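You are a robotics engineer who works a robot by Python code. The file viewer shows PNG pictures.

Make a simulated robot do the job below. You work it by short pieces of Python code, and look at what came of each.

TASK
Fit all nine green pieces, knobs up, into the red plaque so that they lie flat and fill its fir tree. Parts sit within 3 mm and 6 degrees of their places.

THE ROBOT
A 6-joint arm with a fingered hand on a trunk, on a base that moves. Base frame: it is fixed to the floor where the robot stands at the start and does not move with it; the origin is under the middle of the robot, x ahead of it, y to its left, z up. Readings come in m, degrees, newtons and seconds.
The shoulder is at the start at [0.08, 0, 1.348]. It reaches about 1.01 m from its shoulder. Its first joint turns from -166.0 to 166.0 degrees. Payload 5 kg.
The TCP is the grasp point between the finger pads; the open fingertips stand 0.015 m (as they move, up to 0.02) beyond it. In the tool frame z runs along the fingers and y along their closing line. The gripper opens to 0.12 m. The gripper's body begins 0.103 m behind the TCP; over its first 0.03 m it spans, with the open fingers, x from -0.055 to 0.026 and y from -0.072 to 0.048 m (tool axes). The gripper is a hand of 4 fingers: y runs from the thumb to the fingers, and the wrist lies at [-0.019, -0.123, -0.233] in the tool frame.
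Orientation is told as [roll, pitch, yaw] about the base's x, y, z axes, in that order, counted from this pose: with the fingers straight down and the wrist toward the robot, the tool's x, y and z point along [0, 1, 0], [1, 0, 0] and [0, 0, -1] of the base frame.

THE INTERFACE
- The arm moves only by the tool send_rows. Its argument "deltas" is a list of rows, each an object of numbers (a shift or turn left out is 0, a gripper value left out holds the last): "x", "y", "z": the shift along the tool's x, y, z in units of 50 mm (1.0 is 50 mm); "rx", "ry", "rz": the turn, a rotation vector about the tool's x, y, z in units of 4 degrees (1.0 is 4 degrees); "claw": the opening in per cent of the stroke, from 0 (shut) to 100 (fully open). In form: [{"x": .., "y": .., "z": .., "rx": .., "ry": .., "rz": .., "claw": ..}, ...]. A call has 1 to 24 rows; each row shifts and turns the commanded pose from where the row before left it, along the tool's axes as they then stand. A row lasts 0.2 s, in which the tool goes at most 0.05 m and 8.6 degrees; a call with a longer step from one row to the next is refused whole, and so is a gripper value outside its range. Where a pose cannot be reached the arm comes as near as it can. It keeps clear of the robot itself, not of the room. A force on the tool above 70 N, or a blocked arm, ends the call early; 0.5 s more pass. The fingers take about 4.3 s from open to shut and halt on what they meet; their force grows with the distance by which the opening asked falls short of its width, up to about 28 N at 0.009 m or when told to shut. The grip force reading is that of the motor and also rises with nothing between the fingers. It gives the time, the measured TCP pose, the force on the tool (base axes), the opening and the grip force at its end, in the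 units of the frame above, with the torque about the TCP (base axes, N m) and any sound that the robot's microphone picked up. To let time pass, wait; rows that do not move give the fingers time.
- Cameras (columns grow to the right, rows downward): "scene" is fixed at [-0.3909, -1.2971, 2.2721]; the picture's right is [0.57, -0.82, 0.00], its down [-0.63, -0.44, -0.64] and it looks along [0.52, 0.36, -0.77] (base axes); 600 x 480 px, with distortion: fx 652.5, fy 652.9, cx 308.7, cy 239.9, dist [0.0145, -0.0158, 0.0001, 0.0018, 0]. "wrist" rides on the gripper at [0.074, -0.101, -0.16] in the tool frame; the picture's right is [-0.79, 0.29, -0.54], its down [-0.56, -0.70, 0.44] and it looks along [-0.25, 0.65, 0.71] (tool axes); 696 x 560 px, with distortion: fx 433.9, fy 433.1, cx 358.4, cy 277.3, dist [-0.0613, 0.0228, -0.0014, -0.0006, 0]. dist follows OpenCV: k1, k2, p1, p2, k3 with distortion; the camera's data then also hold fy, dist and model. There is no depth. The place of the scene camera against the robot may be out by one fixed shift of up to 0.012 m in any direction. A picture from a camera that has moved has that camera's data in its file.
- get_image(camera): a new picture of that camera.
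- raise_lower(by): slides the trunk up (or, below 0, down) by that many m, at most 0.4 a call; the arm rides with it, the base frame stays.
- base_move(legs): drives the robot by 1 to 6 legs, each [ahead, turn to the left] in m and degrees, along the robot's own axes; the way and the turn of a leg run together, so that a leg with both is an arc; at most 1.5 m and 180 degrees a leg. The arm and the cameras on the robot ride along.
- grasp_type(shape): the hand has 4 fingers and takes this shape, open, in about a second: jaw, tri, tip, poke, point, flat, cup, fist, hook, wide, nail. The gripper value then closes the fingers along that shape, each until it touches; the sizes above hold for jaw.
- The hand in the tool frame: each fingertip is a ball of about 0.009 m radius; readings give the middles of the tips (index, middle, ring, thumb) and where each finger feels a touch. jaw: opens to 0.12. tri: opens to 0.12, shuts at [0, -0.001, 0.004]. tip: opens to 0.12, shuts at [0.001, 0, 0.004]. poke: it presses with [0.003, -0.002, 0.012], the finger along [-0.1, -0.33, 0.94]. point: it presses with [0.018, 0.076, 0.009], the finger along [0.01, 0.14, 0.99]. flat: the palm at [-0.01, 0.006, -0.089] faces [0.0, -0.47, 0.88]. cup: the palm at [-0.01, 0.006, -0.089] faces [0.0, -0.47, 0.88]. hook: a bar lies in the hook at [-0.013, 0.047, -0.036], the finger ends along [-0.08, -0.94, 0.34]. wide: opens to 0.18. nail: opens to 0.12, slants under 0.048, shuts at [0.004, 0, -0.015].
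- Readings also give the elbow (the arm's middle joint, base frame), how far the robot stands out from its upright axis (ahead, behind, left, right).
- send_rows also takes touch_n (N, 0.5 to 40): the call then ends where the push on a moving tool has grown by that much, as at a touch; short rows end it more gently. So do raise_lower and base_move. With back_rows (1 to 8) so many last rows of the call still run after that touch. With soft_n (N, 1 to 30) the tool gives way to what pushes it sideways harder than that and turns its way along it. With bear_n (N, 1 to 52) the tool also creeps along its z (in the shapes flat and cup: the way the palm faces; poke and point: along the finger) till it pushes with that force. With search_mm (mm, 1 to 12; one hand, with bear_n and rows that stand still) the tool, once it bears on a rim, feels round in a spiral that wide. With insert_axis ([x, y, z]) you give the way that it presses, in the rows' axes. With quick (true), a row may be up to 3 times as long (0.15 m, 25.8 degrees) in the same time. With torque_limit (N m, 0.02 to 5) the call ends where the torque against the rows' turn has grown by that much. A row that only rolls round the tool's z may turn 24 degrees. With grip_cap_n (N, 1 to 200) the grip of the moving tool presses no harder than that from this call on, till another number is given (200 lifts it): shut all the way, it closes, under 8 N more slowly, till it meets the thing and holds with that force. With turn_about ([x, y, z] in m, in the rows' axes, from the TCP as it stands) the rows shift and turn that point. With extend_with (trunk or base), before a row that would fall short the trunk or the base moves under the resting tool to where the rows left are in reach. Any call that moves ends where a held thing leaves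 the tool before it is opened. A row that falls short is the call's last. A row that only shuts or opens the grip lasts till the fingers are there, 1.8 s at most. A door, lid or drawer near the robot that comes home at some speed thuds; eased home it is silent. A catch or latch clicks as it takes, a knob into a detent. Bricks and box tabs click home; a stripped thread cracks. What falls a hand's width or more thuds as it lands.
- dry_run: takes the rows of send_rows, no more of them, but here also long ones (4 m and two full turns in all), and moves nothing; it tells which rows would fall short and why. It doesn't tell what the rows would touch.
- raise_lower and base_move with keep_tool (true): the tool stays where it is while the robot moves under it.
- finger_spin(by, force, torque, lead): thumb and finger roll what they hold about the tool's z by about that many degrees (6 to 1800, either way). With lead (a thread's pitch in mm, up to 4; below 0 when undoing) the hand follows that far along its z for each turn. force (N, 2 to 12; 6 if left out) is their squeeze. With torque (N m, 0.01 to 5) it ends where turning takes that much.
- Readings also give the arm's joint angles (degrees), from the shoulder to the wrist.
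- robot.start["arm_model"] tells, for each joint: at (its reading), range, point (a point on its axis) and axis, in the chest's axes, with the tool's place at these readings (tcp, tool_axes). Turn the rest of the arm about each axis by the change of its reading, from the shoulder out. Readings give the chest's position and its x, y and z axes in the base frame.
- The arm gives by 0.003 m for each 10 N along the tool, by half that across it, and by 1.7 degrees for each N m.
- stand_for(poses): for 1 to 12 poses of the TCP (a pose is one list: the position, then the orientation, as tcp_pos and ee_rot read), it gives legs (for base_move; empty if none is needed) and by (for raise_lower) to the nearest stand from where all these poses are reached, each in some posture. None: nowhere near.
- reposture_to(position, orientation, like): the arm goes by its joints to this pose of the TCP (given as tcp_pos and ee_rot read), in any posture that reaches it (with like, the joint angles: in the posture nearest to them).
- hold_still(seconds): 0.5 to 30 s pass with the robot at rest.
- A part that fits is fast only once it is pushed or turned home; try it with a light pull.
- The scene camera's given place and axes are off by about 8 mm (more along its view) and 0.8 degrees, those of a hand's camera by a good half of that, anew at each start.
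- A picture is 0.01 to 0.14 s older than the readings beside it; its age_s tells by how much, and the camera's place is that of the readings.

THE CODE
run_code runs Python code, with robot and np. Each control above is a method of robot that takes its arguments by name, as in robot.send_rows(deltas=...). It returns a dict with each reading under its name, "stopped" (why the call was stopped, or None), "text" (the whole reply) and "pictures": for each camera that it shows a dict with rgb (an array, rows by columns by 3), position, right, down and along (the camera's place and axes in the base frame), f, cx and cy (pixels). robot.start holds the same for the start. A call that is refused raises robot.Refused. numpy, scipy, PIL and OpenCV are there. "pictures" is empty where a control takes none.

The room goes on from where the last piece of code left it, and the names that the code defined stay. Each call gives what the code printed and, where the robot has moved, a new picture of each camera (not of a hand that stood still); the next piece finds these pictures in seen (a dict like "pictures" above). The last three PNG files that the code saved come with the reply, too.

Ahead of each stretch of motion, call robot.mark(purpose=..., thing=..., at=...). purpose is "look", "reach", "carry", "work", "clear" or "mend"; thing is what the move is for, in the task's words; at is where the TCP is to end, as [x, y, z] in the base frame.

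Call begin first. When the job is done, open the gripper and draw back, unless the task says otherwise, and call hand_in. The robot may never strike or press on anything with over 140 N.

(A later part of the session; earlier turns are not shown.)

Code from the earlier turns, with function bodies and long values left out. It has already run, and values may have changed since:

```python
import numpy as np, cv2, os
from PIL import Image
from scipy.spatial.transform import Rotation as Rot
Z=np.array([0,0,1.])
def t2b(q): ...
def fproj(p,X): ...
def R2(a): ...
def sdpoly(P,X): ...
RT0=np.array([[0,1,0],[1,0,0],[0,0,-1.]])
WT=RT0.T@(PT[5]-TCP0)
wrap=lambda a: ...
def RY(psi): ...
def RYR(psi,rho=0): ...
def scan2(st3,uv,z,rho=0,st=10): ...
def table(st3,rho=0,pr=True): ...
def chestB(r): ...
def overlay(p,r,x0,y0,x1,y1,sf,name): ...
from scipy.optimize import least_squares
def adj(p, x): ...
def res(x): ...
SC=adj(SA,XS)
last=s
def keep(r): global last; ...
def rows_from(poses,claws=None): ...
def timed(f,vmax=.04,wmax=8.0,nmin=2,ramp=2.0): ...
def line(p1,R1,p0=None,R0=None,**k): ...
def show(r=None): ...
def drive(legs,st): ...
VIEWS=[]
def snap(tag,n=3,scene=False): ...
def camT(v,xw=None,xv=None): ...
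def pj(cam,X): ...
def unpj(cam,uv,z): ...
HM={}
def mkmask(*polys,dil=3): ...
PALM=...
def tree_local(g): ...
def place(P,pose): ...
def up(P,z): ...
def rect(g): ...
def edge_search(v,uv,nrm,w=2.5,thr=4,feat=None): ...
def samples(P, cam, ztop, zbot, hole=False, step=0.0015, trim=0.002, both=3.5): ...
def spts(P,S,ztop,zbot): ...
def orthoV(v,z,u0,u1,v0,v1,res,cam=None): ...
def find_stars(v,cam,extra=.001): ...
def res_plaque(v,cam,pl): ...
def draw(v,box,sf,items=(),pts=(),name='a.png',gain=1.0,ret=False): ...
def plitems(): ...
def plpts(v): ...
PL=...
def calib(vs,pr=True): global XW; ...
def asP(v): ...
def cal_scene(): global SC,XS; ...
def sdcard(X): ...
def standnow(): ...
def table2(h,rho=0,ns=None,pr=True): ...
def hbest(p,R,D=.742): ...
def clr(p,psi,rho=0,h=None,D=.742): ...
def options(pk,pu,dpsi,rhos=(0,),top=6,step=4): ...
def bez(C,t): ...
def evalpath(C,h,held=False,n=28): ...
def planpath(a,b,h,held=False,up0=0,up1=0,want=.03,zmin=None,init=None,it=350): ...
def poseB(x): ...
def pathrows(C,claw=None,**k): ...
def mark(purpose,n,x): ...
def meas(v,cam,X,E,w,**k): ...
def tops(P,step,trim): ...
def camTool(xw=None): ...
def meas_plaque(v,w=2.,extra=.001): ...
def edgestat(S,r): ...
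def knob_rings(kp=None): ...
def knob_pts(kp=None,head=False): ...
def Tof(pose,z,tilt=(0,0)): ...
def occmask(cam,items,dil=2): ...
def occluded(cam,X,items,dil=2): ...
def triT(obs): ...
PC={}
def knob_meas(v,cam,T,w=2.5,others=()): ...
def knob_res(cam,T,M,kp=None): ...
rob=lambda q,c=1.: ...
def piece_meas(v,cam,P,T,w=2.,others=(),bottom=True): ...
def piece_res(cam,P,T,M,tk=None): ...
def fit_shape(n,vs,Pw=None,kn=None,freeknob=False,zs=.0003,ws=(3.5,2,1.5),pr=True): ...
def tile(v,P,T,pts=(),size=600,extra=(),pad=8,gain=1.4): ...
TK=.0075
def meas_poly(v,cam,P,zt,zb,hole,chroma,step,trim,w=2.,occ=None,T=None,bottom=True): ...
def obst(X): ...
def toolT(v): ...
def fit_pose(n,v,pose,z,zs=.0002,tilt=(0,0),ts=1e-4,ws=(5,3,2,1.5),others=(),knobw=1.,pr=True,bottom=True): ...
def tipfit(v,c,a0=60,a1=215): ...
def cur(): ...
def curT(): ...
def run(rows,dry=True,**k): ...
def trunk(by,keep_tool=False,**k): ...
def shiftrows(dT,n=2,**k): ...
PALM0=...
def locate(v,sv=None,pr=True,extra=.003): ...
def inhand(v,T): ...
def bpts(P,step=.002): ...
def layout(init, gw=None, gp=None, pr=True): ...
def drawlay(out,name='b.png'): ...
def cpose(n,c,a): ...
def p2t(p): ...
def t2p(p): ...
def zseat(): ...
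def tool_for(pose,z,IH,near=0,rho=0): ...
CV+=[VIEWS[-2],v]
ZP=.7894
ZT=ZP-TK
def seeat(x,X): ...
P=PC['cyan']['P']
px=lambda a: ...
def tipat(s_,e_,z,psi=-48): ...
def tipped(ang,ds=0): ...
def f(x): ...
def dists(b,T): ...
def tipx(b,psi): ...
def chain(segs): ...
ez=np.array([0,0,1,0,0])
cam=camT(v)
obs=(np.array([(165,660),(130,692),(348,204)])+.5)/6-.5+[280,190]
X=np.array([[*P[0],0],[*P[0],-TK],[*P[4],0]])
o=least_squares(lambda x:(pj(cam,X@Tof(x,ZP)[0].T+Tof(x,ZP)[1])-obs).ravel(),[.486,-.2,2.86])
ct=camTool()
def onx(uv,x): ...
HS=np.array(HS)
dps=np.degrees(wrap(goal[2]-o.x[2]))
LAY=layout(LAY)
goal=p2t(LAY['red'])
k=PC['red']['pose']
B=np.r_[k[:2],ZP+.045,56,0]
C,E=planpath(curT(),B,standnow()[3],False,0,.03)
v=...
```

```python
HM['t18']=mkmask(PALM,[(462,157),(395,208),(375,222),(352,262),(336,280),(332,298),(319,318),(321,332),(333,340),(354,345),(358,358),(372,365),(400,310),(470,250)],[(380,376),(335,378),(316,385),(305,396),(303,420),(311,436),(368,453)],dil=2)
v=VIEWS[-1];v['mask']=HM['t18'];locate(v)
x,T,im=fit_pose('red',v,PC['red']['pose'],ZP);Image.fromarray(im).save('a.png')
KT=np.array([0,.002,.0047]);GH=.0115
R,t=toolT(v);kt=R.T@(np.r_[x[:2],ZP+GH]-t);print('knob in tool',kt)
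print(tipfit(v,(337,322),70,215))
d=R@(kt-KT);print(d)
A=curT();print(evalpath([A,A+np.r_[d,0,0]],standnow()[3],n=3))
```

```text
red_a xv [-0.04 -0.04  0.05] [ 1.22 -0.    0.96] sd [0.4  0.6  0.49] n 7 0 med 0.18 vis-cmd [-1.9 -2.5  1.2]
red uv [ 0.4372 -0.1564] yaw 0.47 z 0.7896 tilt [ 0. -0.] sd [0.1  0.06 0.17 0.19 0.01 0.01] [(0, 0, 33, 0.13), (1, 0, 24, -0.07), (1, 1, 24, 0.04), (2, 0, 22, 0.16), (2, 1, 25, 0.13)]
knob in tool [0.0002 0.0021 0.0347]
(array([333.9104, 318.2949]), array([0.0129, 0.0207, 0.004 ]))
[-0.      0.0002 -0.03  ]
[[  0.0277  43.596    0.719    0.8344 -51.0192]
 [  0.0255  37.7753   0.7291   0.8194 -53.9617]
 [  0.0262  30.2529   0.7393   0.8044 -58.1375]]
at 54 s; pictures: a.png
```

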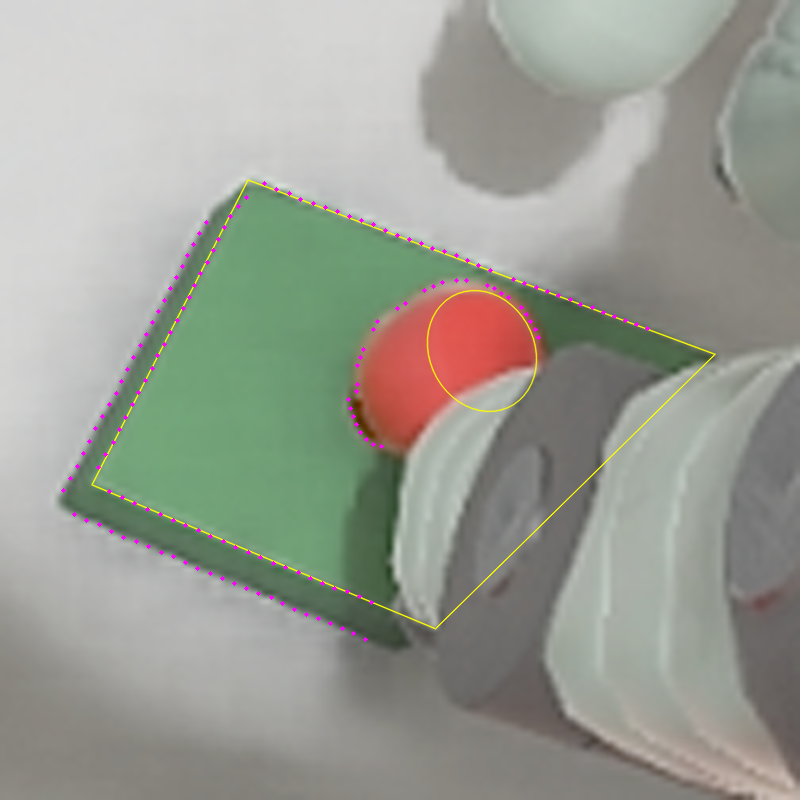

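```python
KT=np.array([.001,.002,.0047]);d=R@(kt-KT)
rows=pathrows([A,A+np.r_[d,0,0]],vmax=.012)+[dict(),dict(claw=0),dict()]
run(rows,grip_cap_n=3);print(last['fingertips'],last.get('touch'))
v=snap('red_b');draw(v,(240,260,460,480),5,gain=1.4)
```

```text
t 56.7 stop None T [ 0.4391 -0.1569  0.8051] [-0.2  0.  55.8] F [0.6, 0.7, 0.5] w 0.0009 g 3.1 q [-18.7, 32.3, 0.0, 31.9, 34.7, -37.9, -58.4] chest 1.5432
   meas-cmd mm [ 0.3 -0.7  0.7]
[[0.0117, 0.0073, 0.0059], [-0.011, 0.0106, 0.0055], [-0.0334, -0.0087, -0.0715], [-0.0001, -0.013, 0.0031]] [[0.0061, 0.0033, 0.0065], [-0.0052, 0.0065, 0.0056], None, [0.0009, -0.0054, 0.0038]]
at 57 s; pictures: scene, wrist, a.png
```

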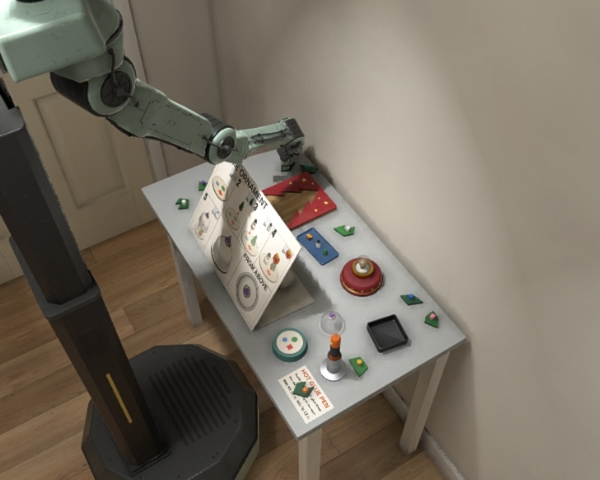

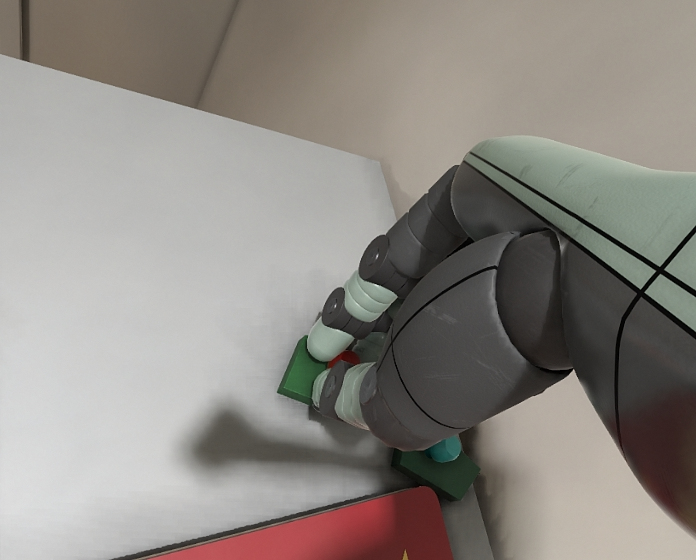

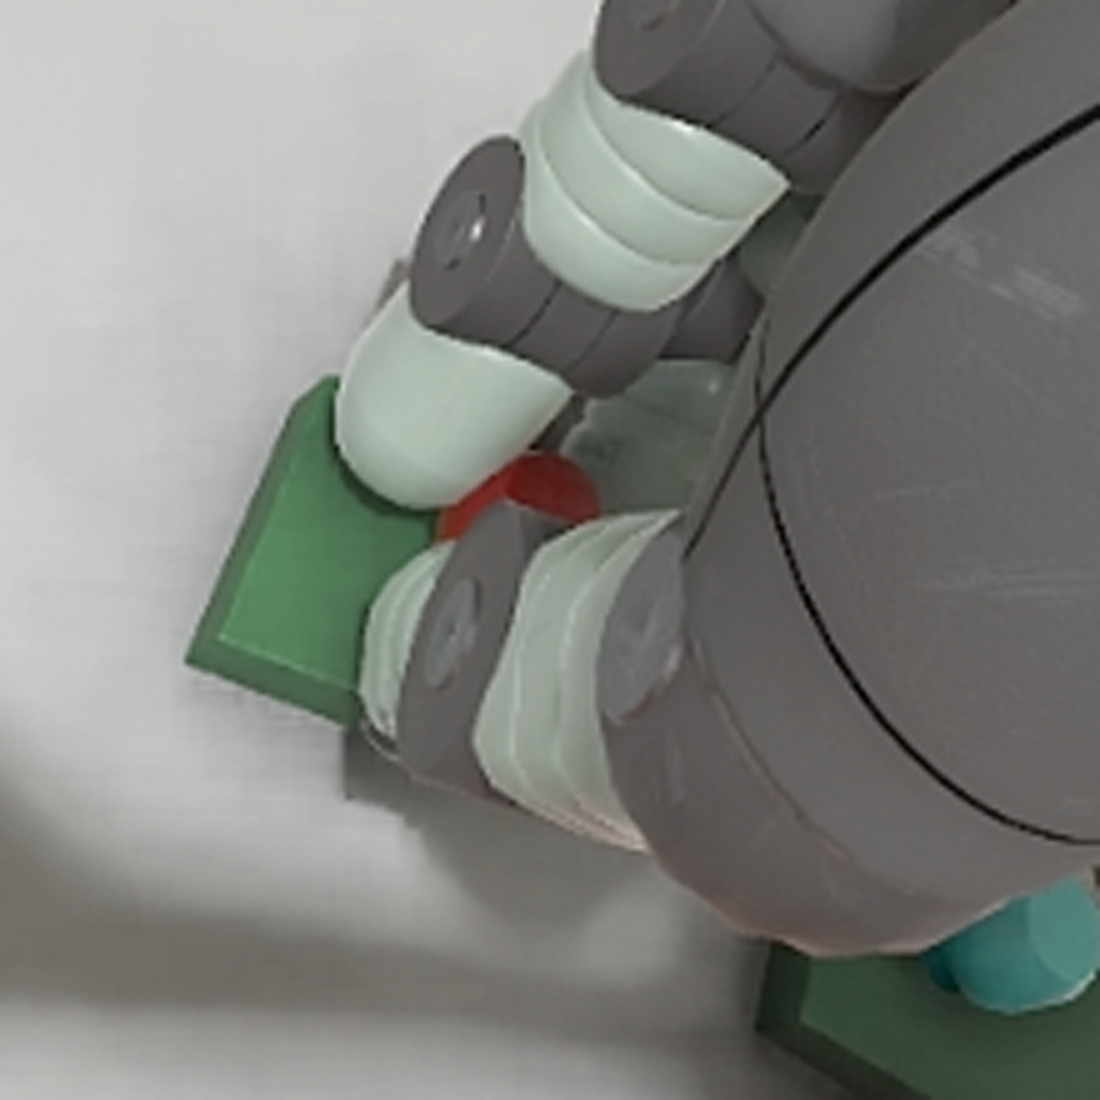

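```python
HM['t0']=mkmask(PALM0,[(458,163),(400,215),(380,233),(362,245),(357,268),(344,285),(330,290),(322,306),(321,317),(309,332),(306,345),(312,358),(324,363),(340,352),(360,360),(380,364),(400,310),(470,250)],[(378,361),(352,363),(340,359),(322,371),(313,383),(311,404),(320,416),(368,432)],dil=1)
mark('carry','red',np.r_[goal[:2],zseat()+.016])
A=curT();run(pathrows([A,A+ez*.012],vmax=.008));print(last['fingertips'],last.get('touch'));v1=snap('red_c')
show(keep(robot.hold_still(seconds=4)));print(last['fingertips'],last.get('touch'));v2=snap('red_d')
ims=[]
for v in VIEWS[-3:]:
    v['mask']=HM['t0'];R,t=toolT(v);k=R@[0,.001,.0162]+t
    x,T,im=fit_pose('red',v,[*k[:2],0],k[2],zs=.001,ts=.05);I=inhand(v,T);print(I[1],Rot.from_matrix(RT0@I[0]).as_euler('zyx',degrees=True),tipfit(v,(325,344),80,215));ims.append(cv2.resize(im,(600,600)))
Image.fromarray(np.hstack(ims)).save('a.png')
```

```text
t 57.8 stop None T [ 0.4387 -0.1565  0.8171] [-0.2  0.  55.8] F [0.4, -0.1, 0.2] w 0.0009 g 2.4 q [-18.7, 30.0, 0.0, 38.4, 31.8, -41.4, -54.6] chest 1.5432
   meas-cmd mm [-0.1 -0.3  0.7]
[[0.0117, 0.0073, 0.0059], [-0.011, 0.0106, 0.0055], [-0.0331, -0.007, -0.0721], [-0.0001, -0.013, 0.0031]] [[0.0061, 0.003, 0.0049], [-0.0047, 0.0061, 0.0044], None, [0.0001, -0.0046, 0.004]]
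t 61.8 stop None T [ 0.4388 -0.1565  0.8171] [-0.2  0.  55.8] F [-0.6, 0.1, -0.4] w 0.0009 g 2.5 q [-18.8, 30.0, 0.0, 38.4, 31.8, -41.3, -54.6] chest 1.5432
[[0.0117, 0.0073, 0.0059], [-0.011, 0.0106, 0.0055], [-0.0331, -0.007, -0.0721], [-0.0001, -0.013, 0.0031]] [[0.0058, 0.0035, 0.0054], [-0.0038, 0.0062, 0.0049], None, [-0.0005, -0.0054, 0.004]]
red uv [ 0.4399 -0.1563] yaw 3.09 z 0.7883 tilt [-1.1  0.5] sd [0.48 0.26 0.41 1.   0.85 0.71] [(1, 0, 17, -0.03), (1, 1, 24, -0.0), (2, 0, 11, 0.01), (2, 1, 14, 0.02)]
[-0.0005  0.0016  0.0162] [-52.7745   1.2509  -0.0649] (array([323.9557, 343.1986]), array([0.0126, 0.0057, 0.004 ]))
red uv [ 0.4384 -0.1559] yaw 3.45 z 0.8001 tilt [-0.4 -0.3] sd [0.54 0.45 0.7  0.99 2.16 1.25] [(1, 0, 11, -0.06), (1, 1, 24, -0.01), (2, 0, 11, 0.03)]
[-0.0008  0.0017  0.0162] [-52.4029   0.16    -0.3192] (array([324.1674, 343.269 ]), array([0.0125, 0.0057, 0.004 ]))
red uv [ 0.4385 -0.1559] yaw 3.46 z 0.8001 tilt [-0.4 -0.2] sd [0.54 0.45 0.7  0.99 2.15 1.24] [(1, 0, 13, -0.06), (1, 1, 24, -0.0), (2, 0, 11, 0.03)]
[-0.0008  0.0017  0.0162] [-52.3847   0.1923  -0.2321] (array([324.1676, 343.2708]), array([0.0125, 0.0057, 0.004 ]))
at 62 s; pictures: scene, wrist, a.png
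```

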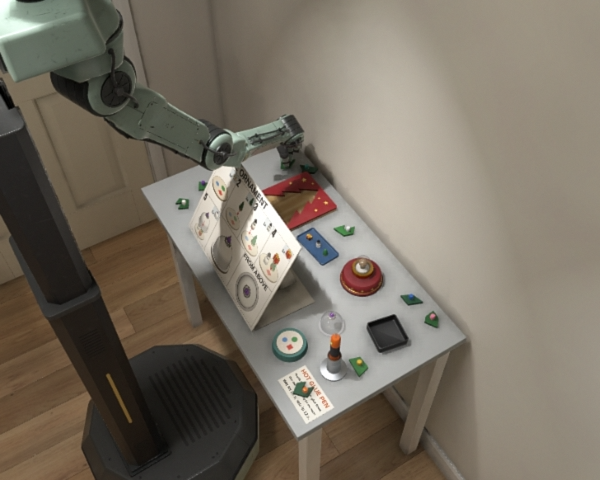

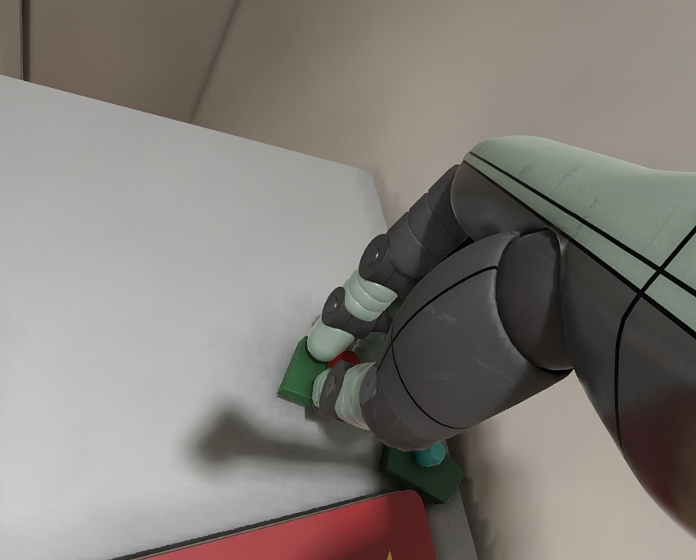

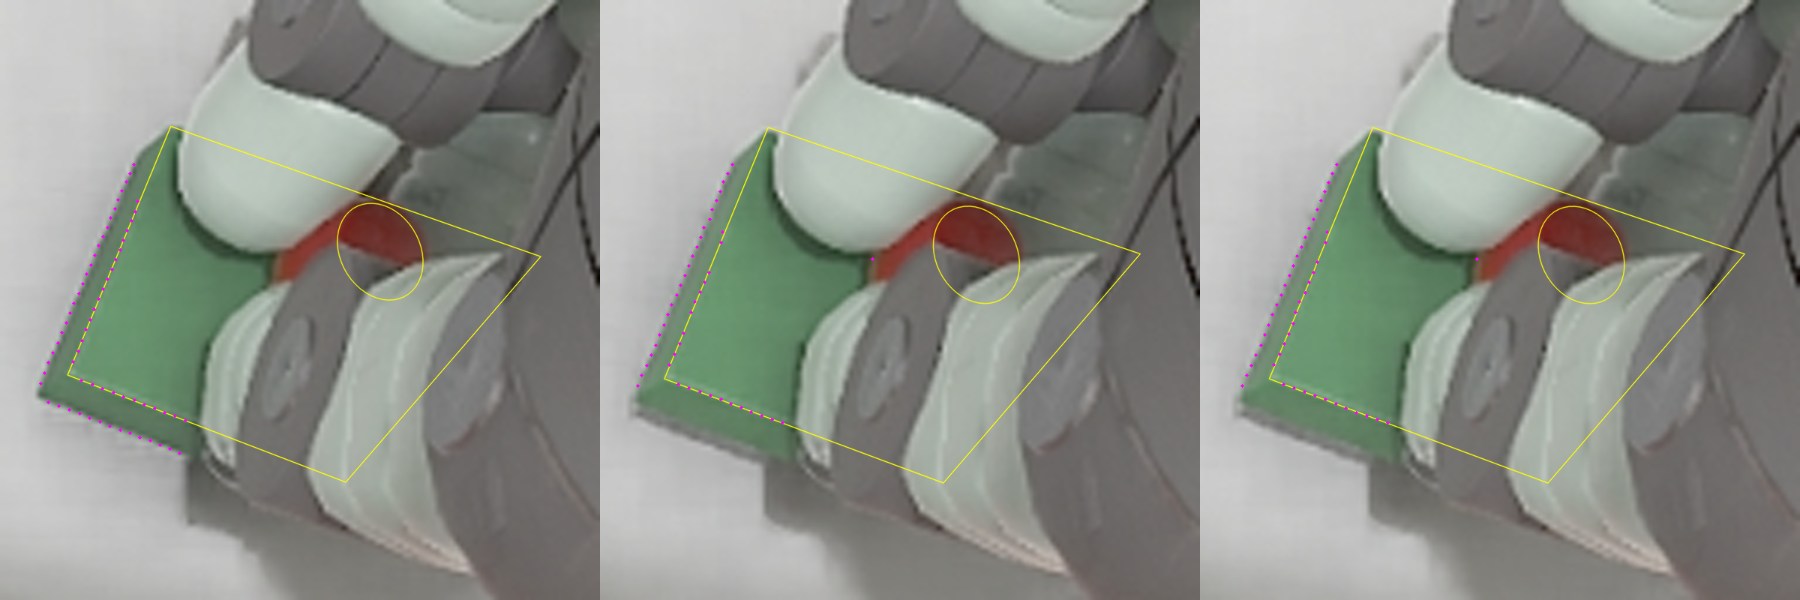

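```python
IH=inhand(v,T)
gp=LAY['red']+[.0006,-.0015,0]
B=tool_for(p2t(gp),zseat()+.012,IH,160);h1=hbest(B[:3]-[0,0,.012],RY(B[3]),.741);print(B,h1,clr(B[:3]-[0,0,.012],B[3],h=h1),clr(B[:3],B[3],h=h1))
h=standnow()[3];C,E=planpath(curT(),B+ez*(h-h1),h,True,.03,0,zmin=ZT+.06)
if E[:,0].min()>.018 and E[:,1].min()>2:
    run(pathrows(C,wmax=7,vmax=.025));print(last.get('touch'));v=snap('red_e');v['mask']=HM['t0']
    if not last['stopped']:
        trunk(h1-h);v=snap('red_f',scene=True);v['mask']=HM['t0'];print(last.get('touch'))
```

```text
[  0.329   -0.2656   0.8272 164.6448   0.    ] 1.484263978439342 (np.float64(0.03260161204480957), 'card', 1.484, 13) (np.float64(0.027634249106002755), 'card', 1.484, 9)
path: clear 26 mm, joint margin 9, Dmax 0.7415, zmax 0.886, q7 jump 2
t 65.8 stop None T [ 0.3276 -0.2661  0.8862] [  0.2  -0.1 164.7] F [-0.6, -0.5, 0.6] w 0.0006 g 3.4 q [-15.5, 38.5, 0.0, 35.5, 19.5, -105.7, -147.6] chest 1.5432
   meas-cmd mm [-1.3 -0.5  0.1]
[[0.0063, 0.0025, 0.0049], [-0.0045, 0.0069, 0.0051], None, [0.0003, -0.0041, 0.0052]]
t 67.0 stop None T [ 0.3284 -0.2671  0.8275] [  0.3  -0.1 164.7] F [-0.1, -0.3, 0.5] w 0.0006 g 3.3 q [-15.5, 38.6, 0.0, 35.1, 19.4, -105.4, -147.6] chest 1.4858
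   meas-cmd mm [-0.6 -1.5  0.3]
[[0.0056, 0.0029, 0.0048], [-0.0056, 0.0062, 0.0052], None, [-0.0002, -0.0049, 0.0036]]
at 67 s; pictures: scene, wrist
```

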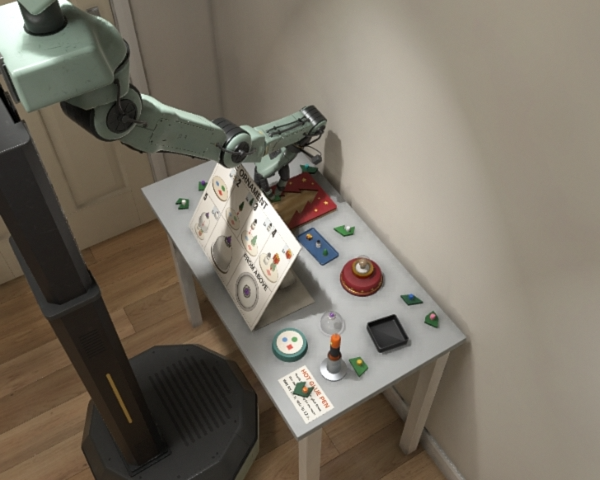

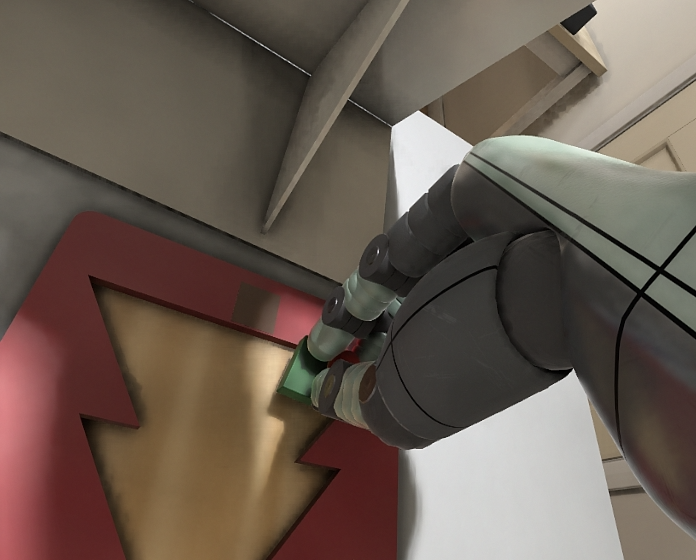

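```python
PUT={}
def heldT(v,IH): R,t=toolT(v);return R@IH[0],R@IH[1]+t
def poseof(T):
    ax=T[0][:,2];tl=np.cross(Z,ax);Rr=Rot.from_rotvec(tl).as_matrix().T@T[0];return np.r_[T[1][:2],np.arctan2(Rr[1,0],Rr[0,0])],T[1][2],tl[:2]
def putitems(skip=None): return [(PC[m]['P'],Tof(p2t(PUT[m]),zseat())) for m in PUT if m!=skip]
def gapsof(n,p,others=None):
    Q=place(PC[n]['P'],p);out={};Tr=tree_local(PL['g']);B=bpts(Q,.001)
    for i in range(len(Tr)):
        a,b=Tr[i],Tr[(i+1)%len(Tr)];L=np.linalg.norm(b-a);e=(b-a)/L;t=(B-a)@e;d=(B-a)@[-e[1],e[0]];k=(t>0)&(t<L)&(np.abs(d)<.005)&((d>0)|(sdpoly(Tr,B)>0))
        if k.any(): out['T%d'%i]=round(float(d[k].min()*1000),2)
    for m,pm in (PUT if others is None else others).items():
        if m==n: continue
        Qm=place(PC[m]['P'],pm);d=min(sdpoly(Qm,B).min(),sdpoly(Q,Qm).min())
        if d<.005: out[m]=round(float(d*1000),2)
    return out
def over(n,v,IH,save=True,zs=.0004,ts=.015):
    v.pop('xv',None)
    for it in range(2): v['items']=[(PC[n]['P']*1.06,heldT(v,IH))]+putitems(n);locate(v,pr=it==1)
    p,z,tl=poseof(heldT(v,IH));x,T,im=fit_pose(n,v,p,z,zs=zs,tilt=tl,ts=ts,ws=(3,2,1.5));pp=t2p(x[:3]);I=inhand(v,T)
    print('in plaque',pp[:2]*1000,'yaw %.2f'%np.degrees(wrap(pp[2])),'height %.1f'%((x[3]-zseat())*1000),'gaps',gapsof(n,pp),'| slip',((I[1]-IH[1])*1000).round(2),Rot.from_matrix(I[0]@IH[0].T).as_rotvec(degrees=True).round(1))
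    if save:
        a=draw(v,(0,100,460,560),800/460,plitems()[:1]+[(up(Pm,0)@Tm[0].T+Tm[1],(255,255,0)) for Pm,Tm in putitems(n)],plpts(v),gain=1.4,ret=True);Image.fromarray(np.hstack([cv2.resize(a,(800,800)),im])).save('a.png')
    return pp,x[3],I
for v in VIEWS[-2:]: pp,z,I=over('red',v,IH)
CV+=[w for w in VIEWS if w['tag'] in('cy_f','red_e','red_f')]
for it in range(2):
    calib(CV,it==1)
    for w in CV: meas_plaque(w)
ZP=PL['z']-.008;ZT=ZP-TK
v0=VIEWS[-3];R,t=toolT(v0);k=R@[0,.001,.0162]+t;x,T,im=fit_pose('red',v0,[*k[:2],0.05],k[2],zs=.001,ts=.02);IH=inhand(v0,T)
pp,z,I=over('red',v,IH);print(LAY['red'][:2]*1000,np.degrees(LAY['red'][2]))
```

```text
red_e xv [ 0.02 -0.01 -0.01] [-0.79  1.91 -0.31] sd [0.16 0.14 0.11] n 159 0 med 0.19 vis-cmd [-0.8 -1.1 58.8]
red uv [ 0.3267 -0.2657] yaw 110.15 z 0.8698 tilt [ 0.1 -1.7] sd [0.23 0.18 0.53 0.4  0.6  0.66] [(1, 0, 16, 0.0), (1, 1, 15, -0.05), (2, 0, 12, -0.19), (2, 1, 15, 0.26)]
in plaque [-52.2824  38.6729] yaw 110.29 height 70.8 gaps {'T4': 2.38, 'T5': 0.18} | slip [ 0.22 -0.09 -0.04] [ 1.5 -0.4  2.2]
red_f xv [-0.05 -0.03  0.05] [-1.48  0.9   0.28] sd [0.07 0.06 0.09] n 150 0 med 0.21 vis-cmd [-1.  -0.7  0.1]
red uv [ 0.3261 -0.2653] yaw 110.59 z 0.8110 tilt [ 0.2 -0.2] sd [0.27 0.18 0.52 0.4  0.66 0.84] [(1, 0, 16, -0.0), (1, 1, 11, -0.08), (2, 0, 12, 0.03)]
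in plaque [-52.9187  39.1467] yaw 110.73 height 12.1 gaps {'T4': 2.6, 'T5': -0.34} | slip [0.19 0.37 0.02] [-0.1 -0.3  1.7]
cost 106.46747649706862 1915 XW [ 0.7548  0.0047 -0.0334] [5.9384 4.8112 3.8714] sd [0.0951 0.0813 0.1147] [0.8063 0.7383 1.1102]
pose [ 0.3794 -0.3048  0.003 ] z 0.7969966259860048 sd [0.0003 0.0003 0.0027 0.0014] dp 0.005861537531526956 g [ 0.0874  0.0368 -0.0132 -0.0682  0.0385  0.0206  0.0565  0.0346  0.0745  0.1     0.0901]
   stand [-0.08  0.02 -0.06] [-0.5  -0.9  -0.41] med 0.31 6
   cy_a [ 0.01  0.   -0.03] [ 0.11  0.51 -0.37] med 0.11 6
   cy_b [-0.05 -0.02 -0.02] [-0.31  0.86  0.08] med 0.11 6
   cy_c [-0.04  0.03  0.1 ] [ 0.04 -1.06  0.71] med 0.12 6
   cy_d [ 0.08 -0.01  0.03] [ 0.4   0.6  -0.15] med 0.12 6
   cy_e [-0.01  0.07  0.  ] [-0.29 -0.32  0.39] med 0.12 2
   cy_f [-0.02 -0.07  0.04] [ 0.93 -0.16 -0.61] med 0.13 3
   red_e [ 0.01 -0.02 -0.03] [ 0.13  0.78 -0.18] med 0.12 0
   red_f [-0.03 -0.01  0.02] [-0.51 -0.31  0.54] med 0.12 0
red uv [ 0.4391 -0.1556] yaw 3.83 z 0.8000 tilt [-0.2 -0.2] sd [0.5  0.32 0.5  0.99 1.04 0.77] [(1, 0, 12, -0.07), (1, 1, 24, -0.01), (2, 0, 11, 0.04)]
red_f xv [-0.03 -0.01  0.02] [-0.51 -0.31  0.54] sd [0.07 0.06 0.08] n 148 0 med 0.12 vis-cmd [-0.  -1.9  0.4]
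red uv [ 0.3267 -0.266 ] yaw 110.83 z 0.8113 tilt [ 0.2 -0. ] sd [0.27 0.18 0.51 0.4  0.65 0.84] [(1, 0, 16, -0.01), (1, 1, 11, -0.08), (2, 0, 12, 0.02)]
in plaque [-52.5422  38.875 ] yaw 110.65 height 12.8 gaps {'T4': 2.54, 'T5': -0.03} | slip [0.18 0.31 0.02] [-0.  -0.2  1.8]
[-52.0761  41.4944] 112.40342764260971
at 67 s; pictures: a.png
```

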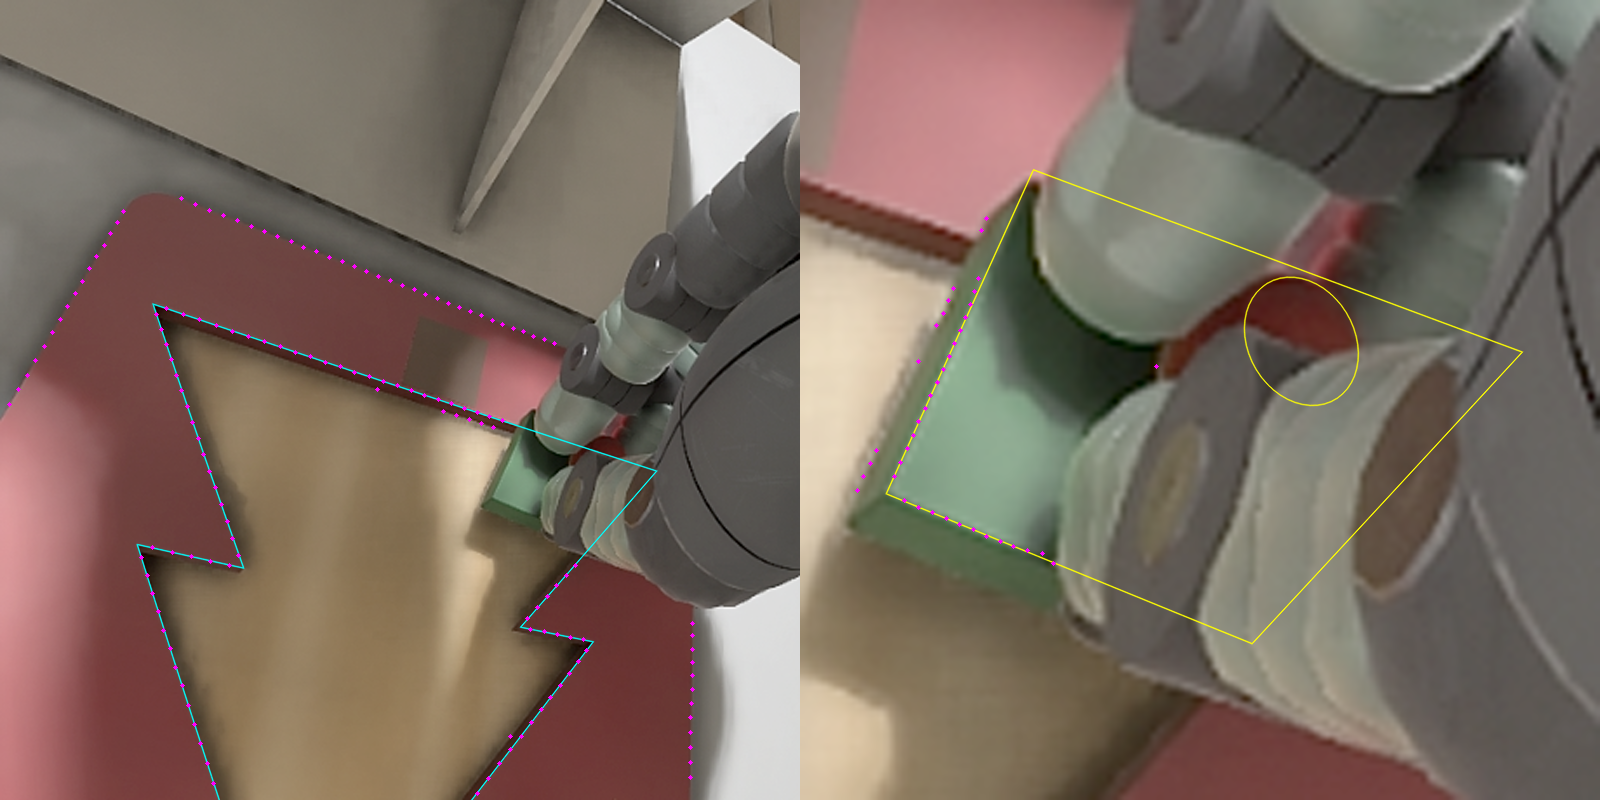

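```python
def corr(pp,goal,dz,I,A=None):
    A=curT() if A is None else A;da=np.degrees(wrap(goal[2]-pp[2]));B=A.copy();B[3]+=da
    B[:3]+=np.r_[R2(PL['pose'][2])@(np.array(goal[:2])-pp[:2]),dz]+RYR(A[3],A[4])@I[1]-RYR(B[3],B[4])@I[1];return B
SN=layout({'red':LAY['red']},gw=.0002,pr=False)['red'];IN=layout({'red':LAY['red']},gw=.0018,pr=False)['red']
pp2=pp+[0.0002,0,np.radians(.5)];hz=z-zseat()
A=curT();B1=corr(pp2,IN,-(hz-.009),I);B2=corr(pp2,IN,-(hz-.001),I);B3=corr(pp2,SN,-(hz-.0003),I);print(A,B1,B2,B3)
run(rows_from(chain([([A,B1],.005),([B1,B2],.004),([B2,B3],.003)])),touch_n=4);print(last.get('touch'))
v=snap('red_g');v['mask']=HM['t0'];pp,z,I2=over('red',v,I)
```

```text
[  0.329   -0.2656   0.8272 164.6448   0.    ] [  0.3301  -0.2645   0.8234 165.8993   0.    ] [  0.3301  -0.2645   0.8154 165.8993   0.    ] [  0.3285  -0.2614   0.8147 165.8993   0.    ]
t 69.3 stop None T [ 0.3292 -0.2623  0.8156] [  0.3  -0.1 165.7] F [-0.3, -0.1, 0.2] w 0.0001 g 3.1 q [-16.1, 41.5, 0.0, 27.3, 18.8, -100.9, -149.6] chest 1.4857
   meas-cmd mm [ 0.7 -0.9  0.9]
[[0.0059, 0.003, 0.0048], [-0.005, 0.0054, 0.0049], None, [-0.0003, -0.0054, 0.0043]]
red_g xv [-0.02 -0.    0.03] [ 0.16 -0.83 -0.5 ] sd [0.06 0.05 0.08] n 145 0 med 0.10 vis-cmd [-0.1 -2.2  0.3]
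red uv [ 0.326  -0.2622] yaw 113.41 z 0.7987 tilt [-0.  -0.1] sd [0.27 0.17 0.46 0.4  0.59 0.83] [(1, 0, 16, -0.03), (1, 1, 24, 0.0), (2, 0, 10, -0.01), (2, 1, 1, 0.47)]
in plaque [-53.1786  42.7306] yaw 113.24 height 0.2 gaps {'T4': 0.48, 'T5': -0.52} | slip [0.03 0.06 0.  ] [ 0.1  0.1 -1.6]
at 69 s; pictures: scene, wrist, a.png
```

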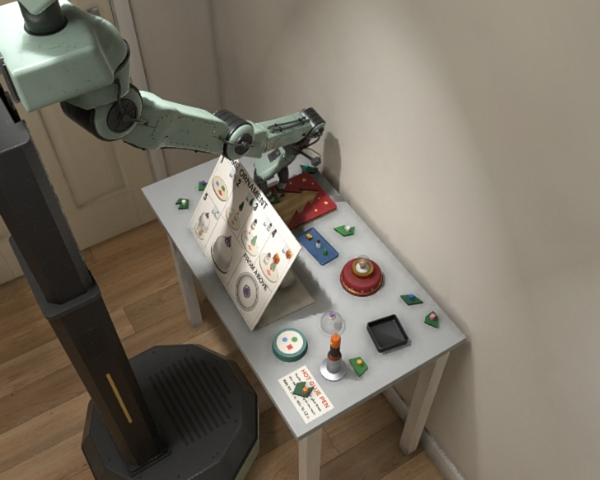

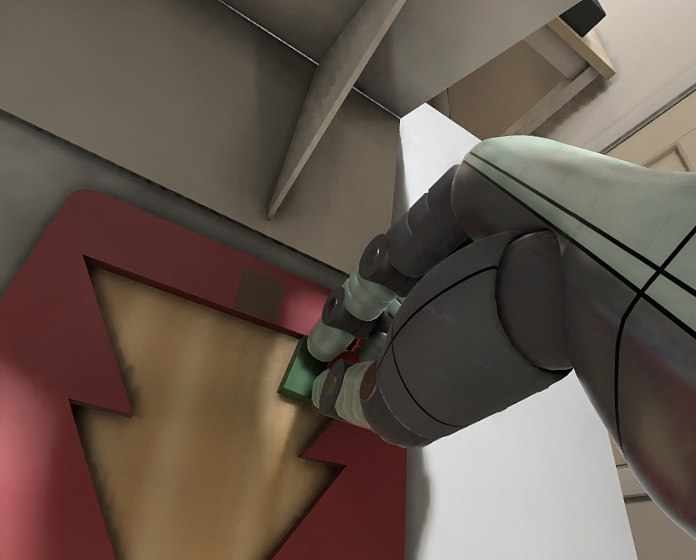

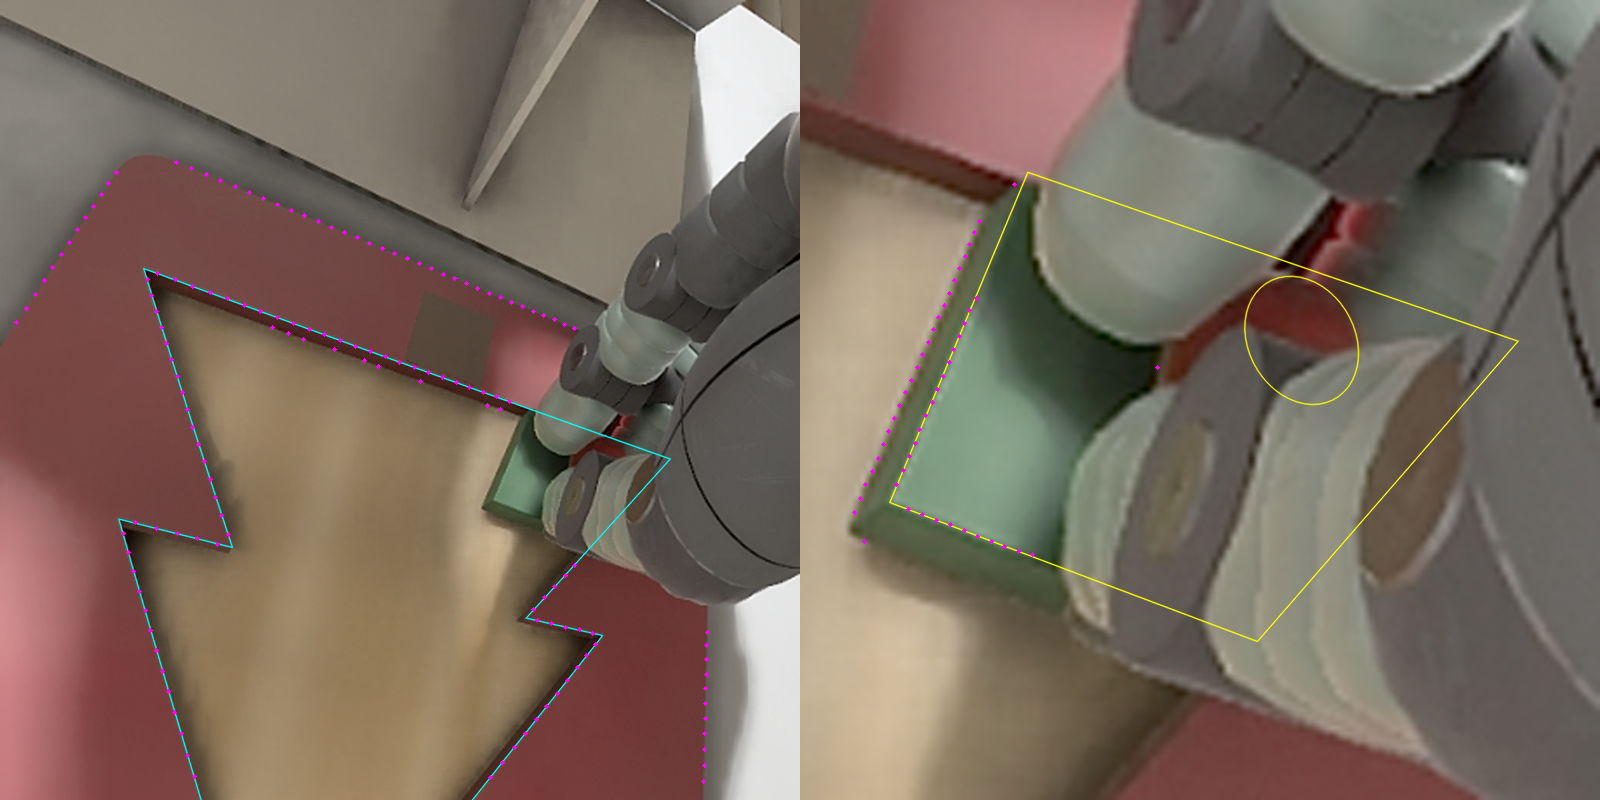

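```python
mark('clear','red',curT()+ez*.04)
run([dict(claw=13),dict()],dry=False);print(last['fingertips'],last.get('touch'));v=snap('red_h');v['mask']=HM['t18']|HM['t0']
trunk(.04);v=snap('red_i');v['mask']=HM['t18']|HM['t0']
def verify(n,v,pp,zs=.002,save=True):
    PUT[n]=np.array(pp);v['items']=putitems();locate(v);x,T,im=fit_pose(n,v,p2t(pp),zseat(),zs=.0001,ts=1e-4,ws=(3,2,1.5),others=[(None,T_) for _,T_ in putitems(n)],bottom=False);PUT[n]=t2p(x[:3])
    print(n,'sits at',PUT[n][:2]*1000,'yaw %.2f'%np.degrees(wrap(PUT[n][2])),gapsof(n,PUT[n]),'vs nominal',((PUT[n]-LAY[n])[:2]*1000).round(1),np.degrees(wrap(PUT[n][2]-LAY[n][2])).round(1));return im
Image.fromarray(np.hstack([verify('red',w,pp) for w in VIEWS[-2:]])).save('a.png')
v0=[w for w in VIEWS if w['tag']=='red_b'][0];locate(v0);x,T,im=fit_pose('cyan',v0,PC['cyan']['pose'],ZP);Image.fromarray(im).save('b.png')
goal=p2t(LAY['cyan']);options(x[:2],goal[:2],np.degrees(wrap(goal[2]-x[2])),rhos=(-20,-15),top=4);options(x[:2],goal[:2],np.degrees(wrap(goal[2]-x[2])),rhos=(-10,),top=2)
```

```text
t 70.8 stop None T [ 0.3304 -0.2613  0.8154] [  0.3  -0.1 165.7] F [0.9, 0.9, 0.3] w 0.0143 g 0.0 q [-16.2, 41.9, 0.0, 26.5, 18.8, -100.5, -149.7] chest 1.4857
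   meas-cmd mm [1.9 0.1 0.7]
[[0.0115, 0.0166, 0.0046], [-0.012, 0.0178, 0.0046], [-0.0333, -0.008, -0.0663], [-0.0003, -0.0184, 0.0037]] None
t 72.0 stop None T [ 0.3292 -0.2615  0.8549] [  0.3  -0.1 165.7] F [0.2, 0.3, -0.1] w 0.0143 g 0.0 q [-16.2, 41.3, 0.0, 27.8, 18.9, -101.2, -149.5] chest 1.5253
   meas-cmd mm [ 0.7 -0.1  0.2]
red_h xv [-0.   -0.01  0.04] [-0.18  1.16 -0.14] sd [0.07 0.05 0.09] n 137 0 med 0.11 vis-cmd [  0.5  -1.2 -39.8]
red uv [ 0.3261 -0.2618] yaw 112.52 z 0.7985 tilt [-0. -0.] sd [0.13 0.06 0.35 0.1  0.01 0.01] [(1, 0, 24, 0.0), (2, 0, 9, 0.0)]
red sits at [-53.0817  43.1498] yaw 112.34 {'T4': 0.22, 'T5': -0.1} vs nominal [-1.   1.7] -0.1
red_i xv [-0.04  0.03 -0.02] [-0.13  0.66  1.18] sd [0.11 0.09 0.11] n 143 0 med 0.14 vis-cmd [ 0.2 -1.5  0.4]
red uv [ 0.3263 -0.2618] yaw 112.30 z 0.7985 tilt [-0. -0.] sd [0.06 0.06 0.24 0.1  0.01 0.01] [(0, 0, 23, -0.13), (1, 0, 24, -0.03), (2, 0, 26, -0.11)]
red sits at [-52.9309  43.0989] yaw 112.13 {'T4': 0.13, 'T5': -0.01} vs nominal [-0.9  1.6] -0.3
red_b xv [0.   0.01 0.01] [-0.22 -0.57 -0.17] sd [0.42 0.12 0.46] n 14 0 med 0.05 vis-cmd [109.9 103.5 -50.4]
cyan uv [ 0.4885 -0.1998] yaw 168.77 z 0.7890 tilt [0. 0.] sd [0.2  0.06 0.17 0.19 0.01 0.01] [(1, 0, 2, 0.01), (2, 0, 33, 0.02), (2, 1, 9, -0.38), (3, 0, 19, -0.15), (4, 0, 12, -0.05)]
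(24, -20, 96, 105, (24, 'wall', 1.499, 28), (31, 'card', 1.555, 33))
(24, -20, 100, 109, (24, 'card', 1.489, 28), (42, 'card', 1.554, 28))
(22, -20, 104, 113, (22, 'card', 1.477, 28), (43, 'card', 1.544, 28))
(21, -20, 92, 101, (21, 'wall', 1.508, 28), (21, 'card', 1.555, 37))
(11, -10, 92, 101, (11, 'wall', 1.465, 28), (50, 'card', 1.538, 28))
(11, -10, 96, 105, (11, 'wall', 1.453, 28), (48, 'card', 1.528, 28))
at 72 s; pictures: scene, wrist, a.png, b.png
```

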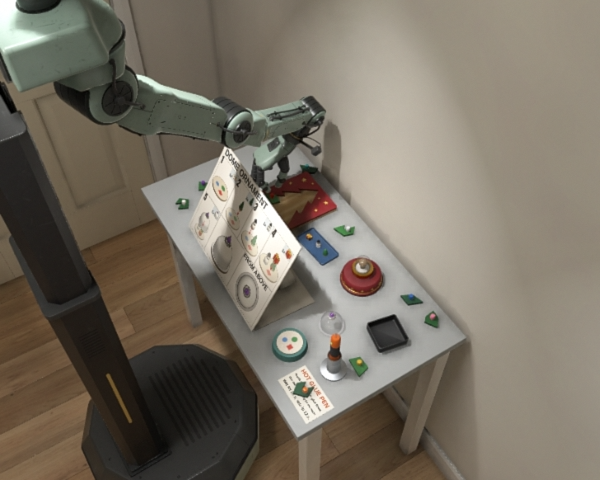

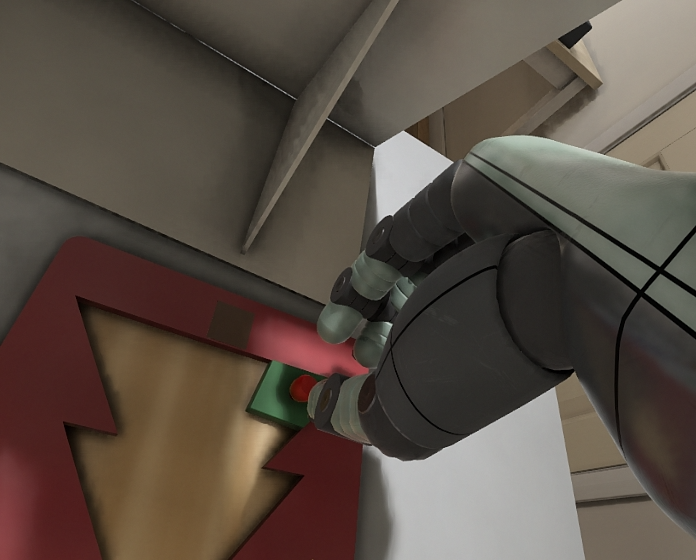

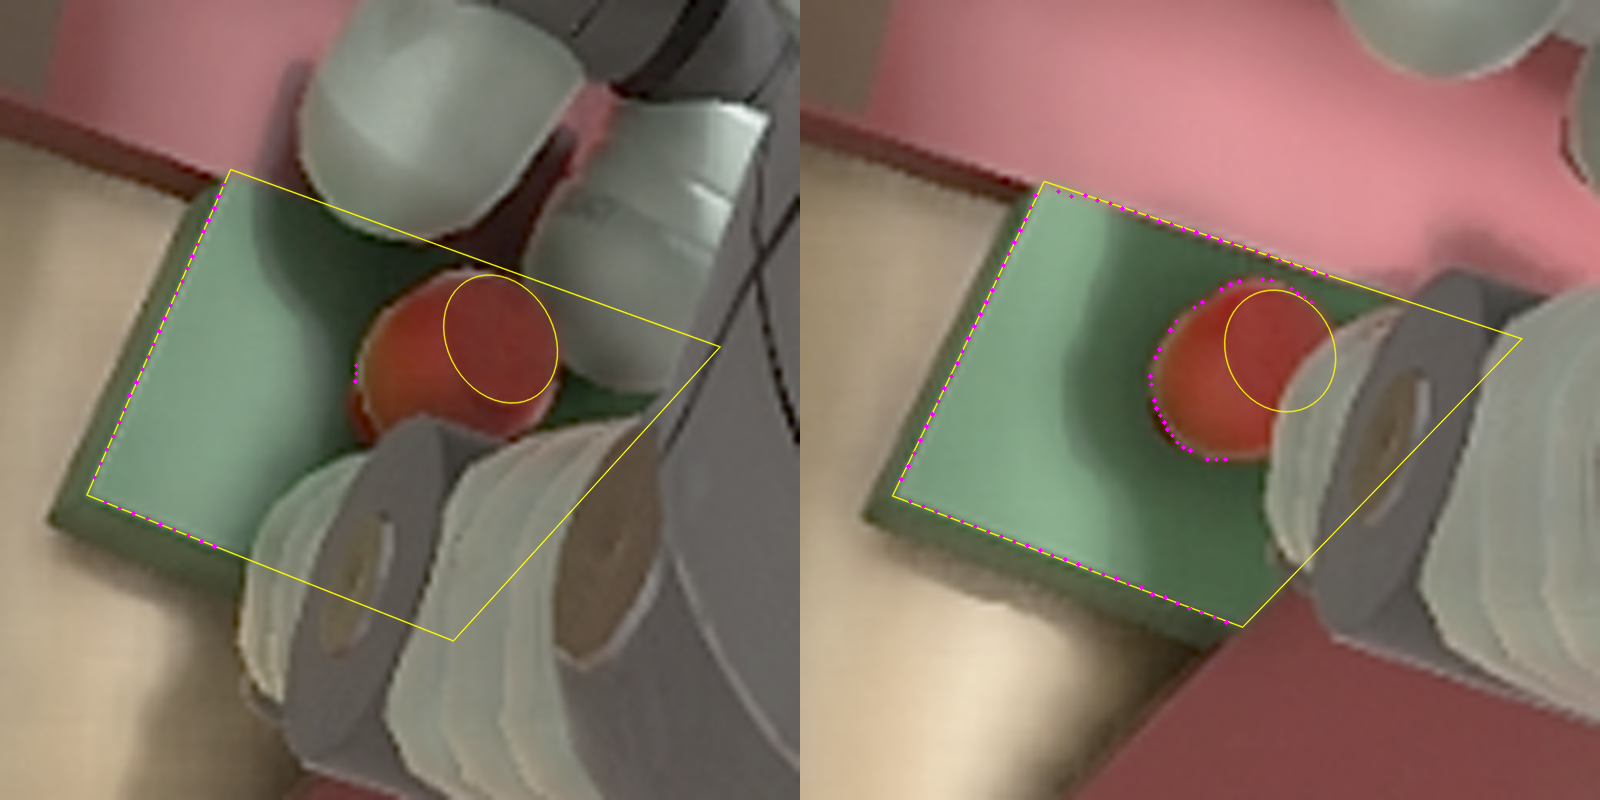

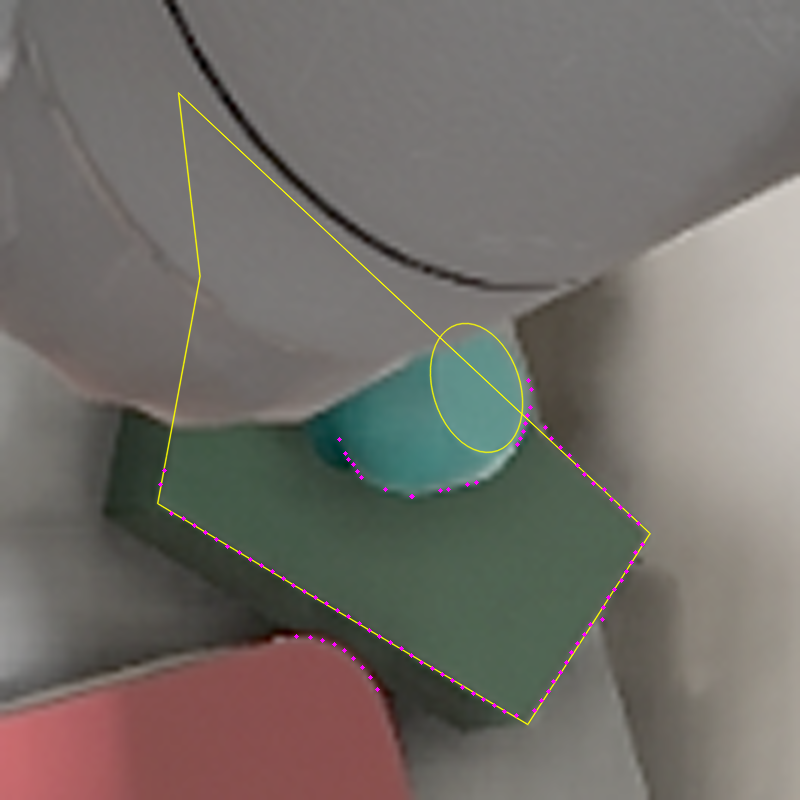

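```python
PC['cyan']['pose']=x[:3];kc=x[:2]
for rho in(-14,-17):
  for psi in(90,94,98):
    print(rho,psi,clr([*kc,ZP+.017],psi,rho),[ (h,round(1000*clr([*goal[:2],zseat()+.017],psi+9,rho,h=h)[0]),round(1000*clr([*goal[:2],zseat()+.03],psi+9,rho,h=h)[0])) for h in(1.49,1.505,1.52,1.535)])
```

```text
-14 90 (np.float64(0.013461547569940236), 'wall', 1.492, 28) [(1.49, -14, -10), (1.505, -3, 0), (1.52, 8, 11), (1.535, 21, 22)]
-14 94 (np.float64(0.016731058198599227), 'wall', 1.481, 28) [(1.49, -8, -5), (1.505, 4, 6), (1.52, 16, 17), (1.535, 30, 30)]
-14 98 (np.float64(0.01918495756862584), 'wall', 1.47, 28) [(1.49, -4, -2), (1.505, 9, 10), (1.52, 24, 24), (1.535, 41, 39)]
-17 90 (np.float64(0.01623545433427044), 'wall', 1.504, 28) [(1.49, -21, -17), (1.505, -11, -7), (1.52, 0, 3), (1.535, 12, 14)]
-17 94 (np.float64(0.01949819972000512), 'wall', 1.494, 28) [(1.49, -17, -13), (1.505, -6, -3), (1.52, 5, 8), (1.535, 18, 20)]
-17 98 (np.float64(0.02284869701209037), 'wall', 1.484, 28) [(1.49, -10, -7), (1.505, 1, 4), (1.52, 13, 15), (1.535, 27, 27)]
at 72 s; pictures: none, as the robot has not moved
```

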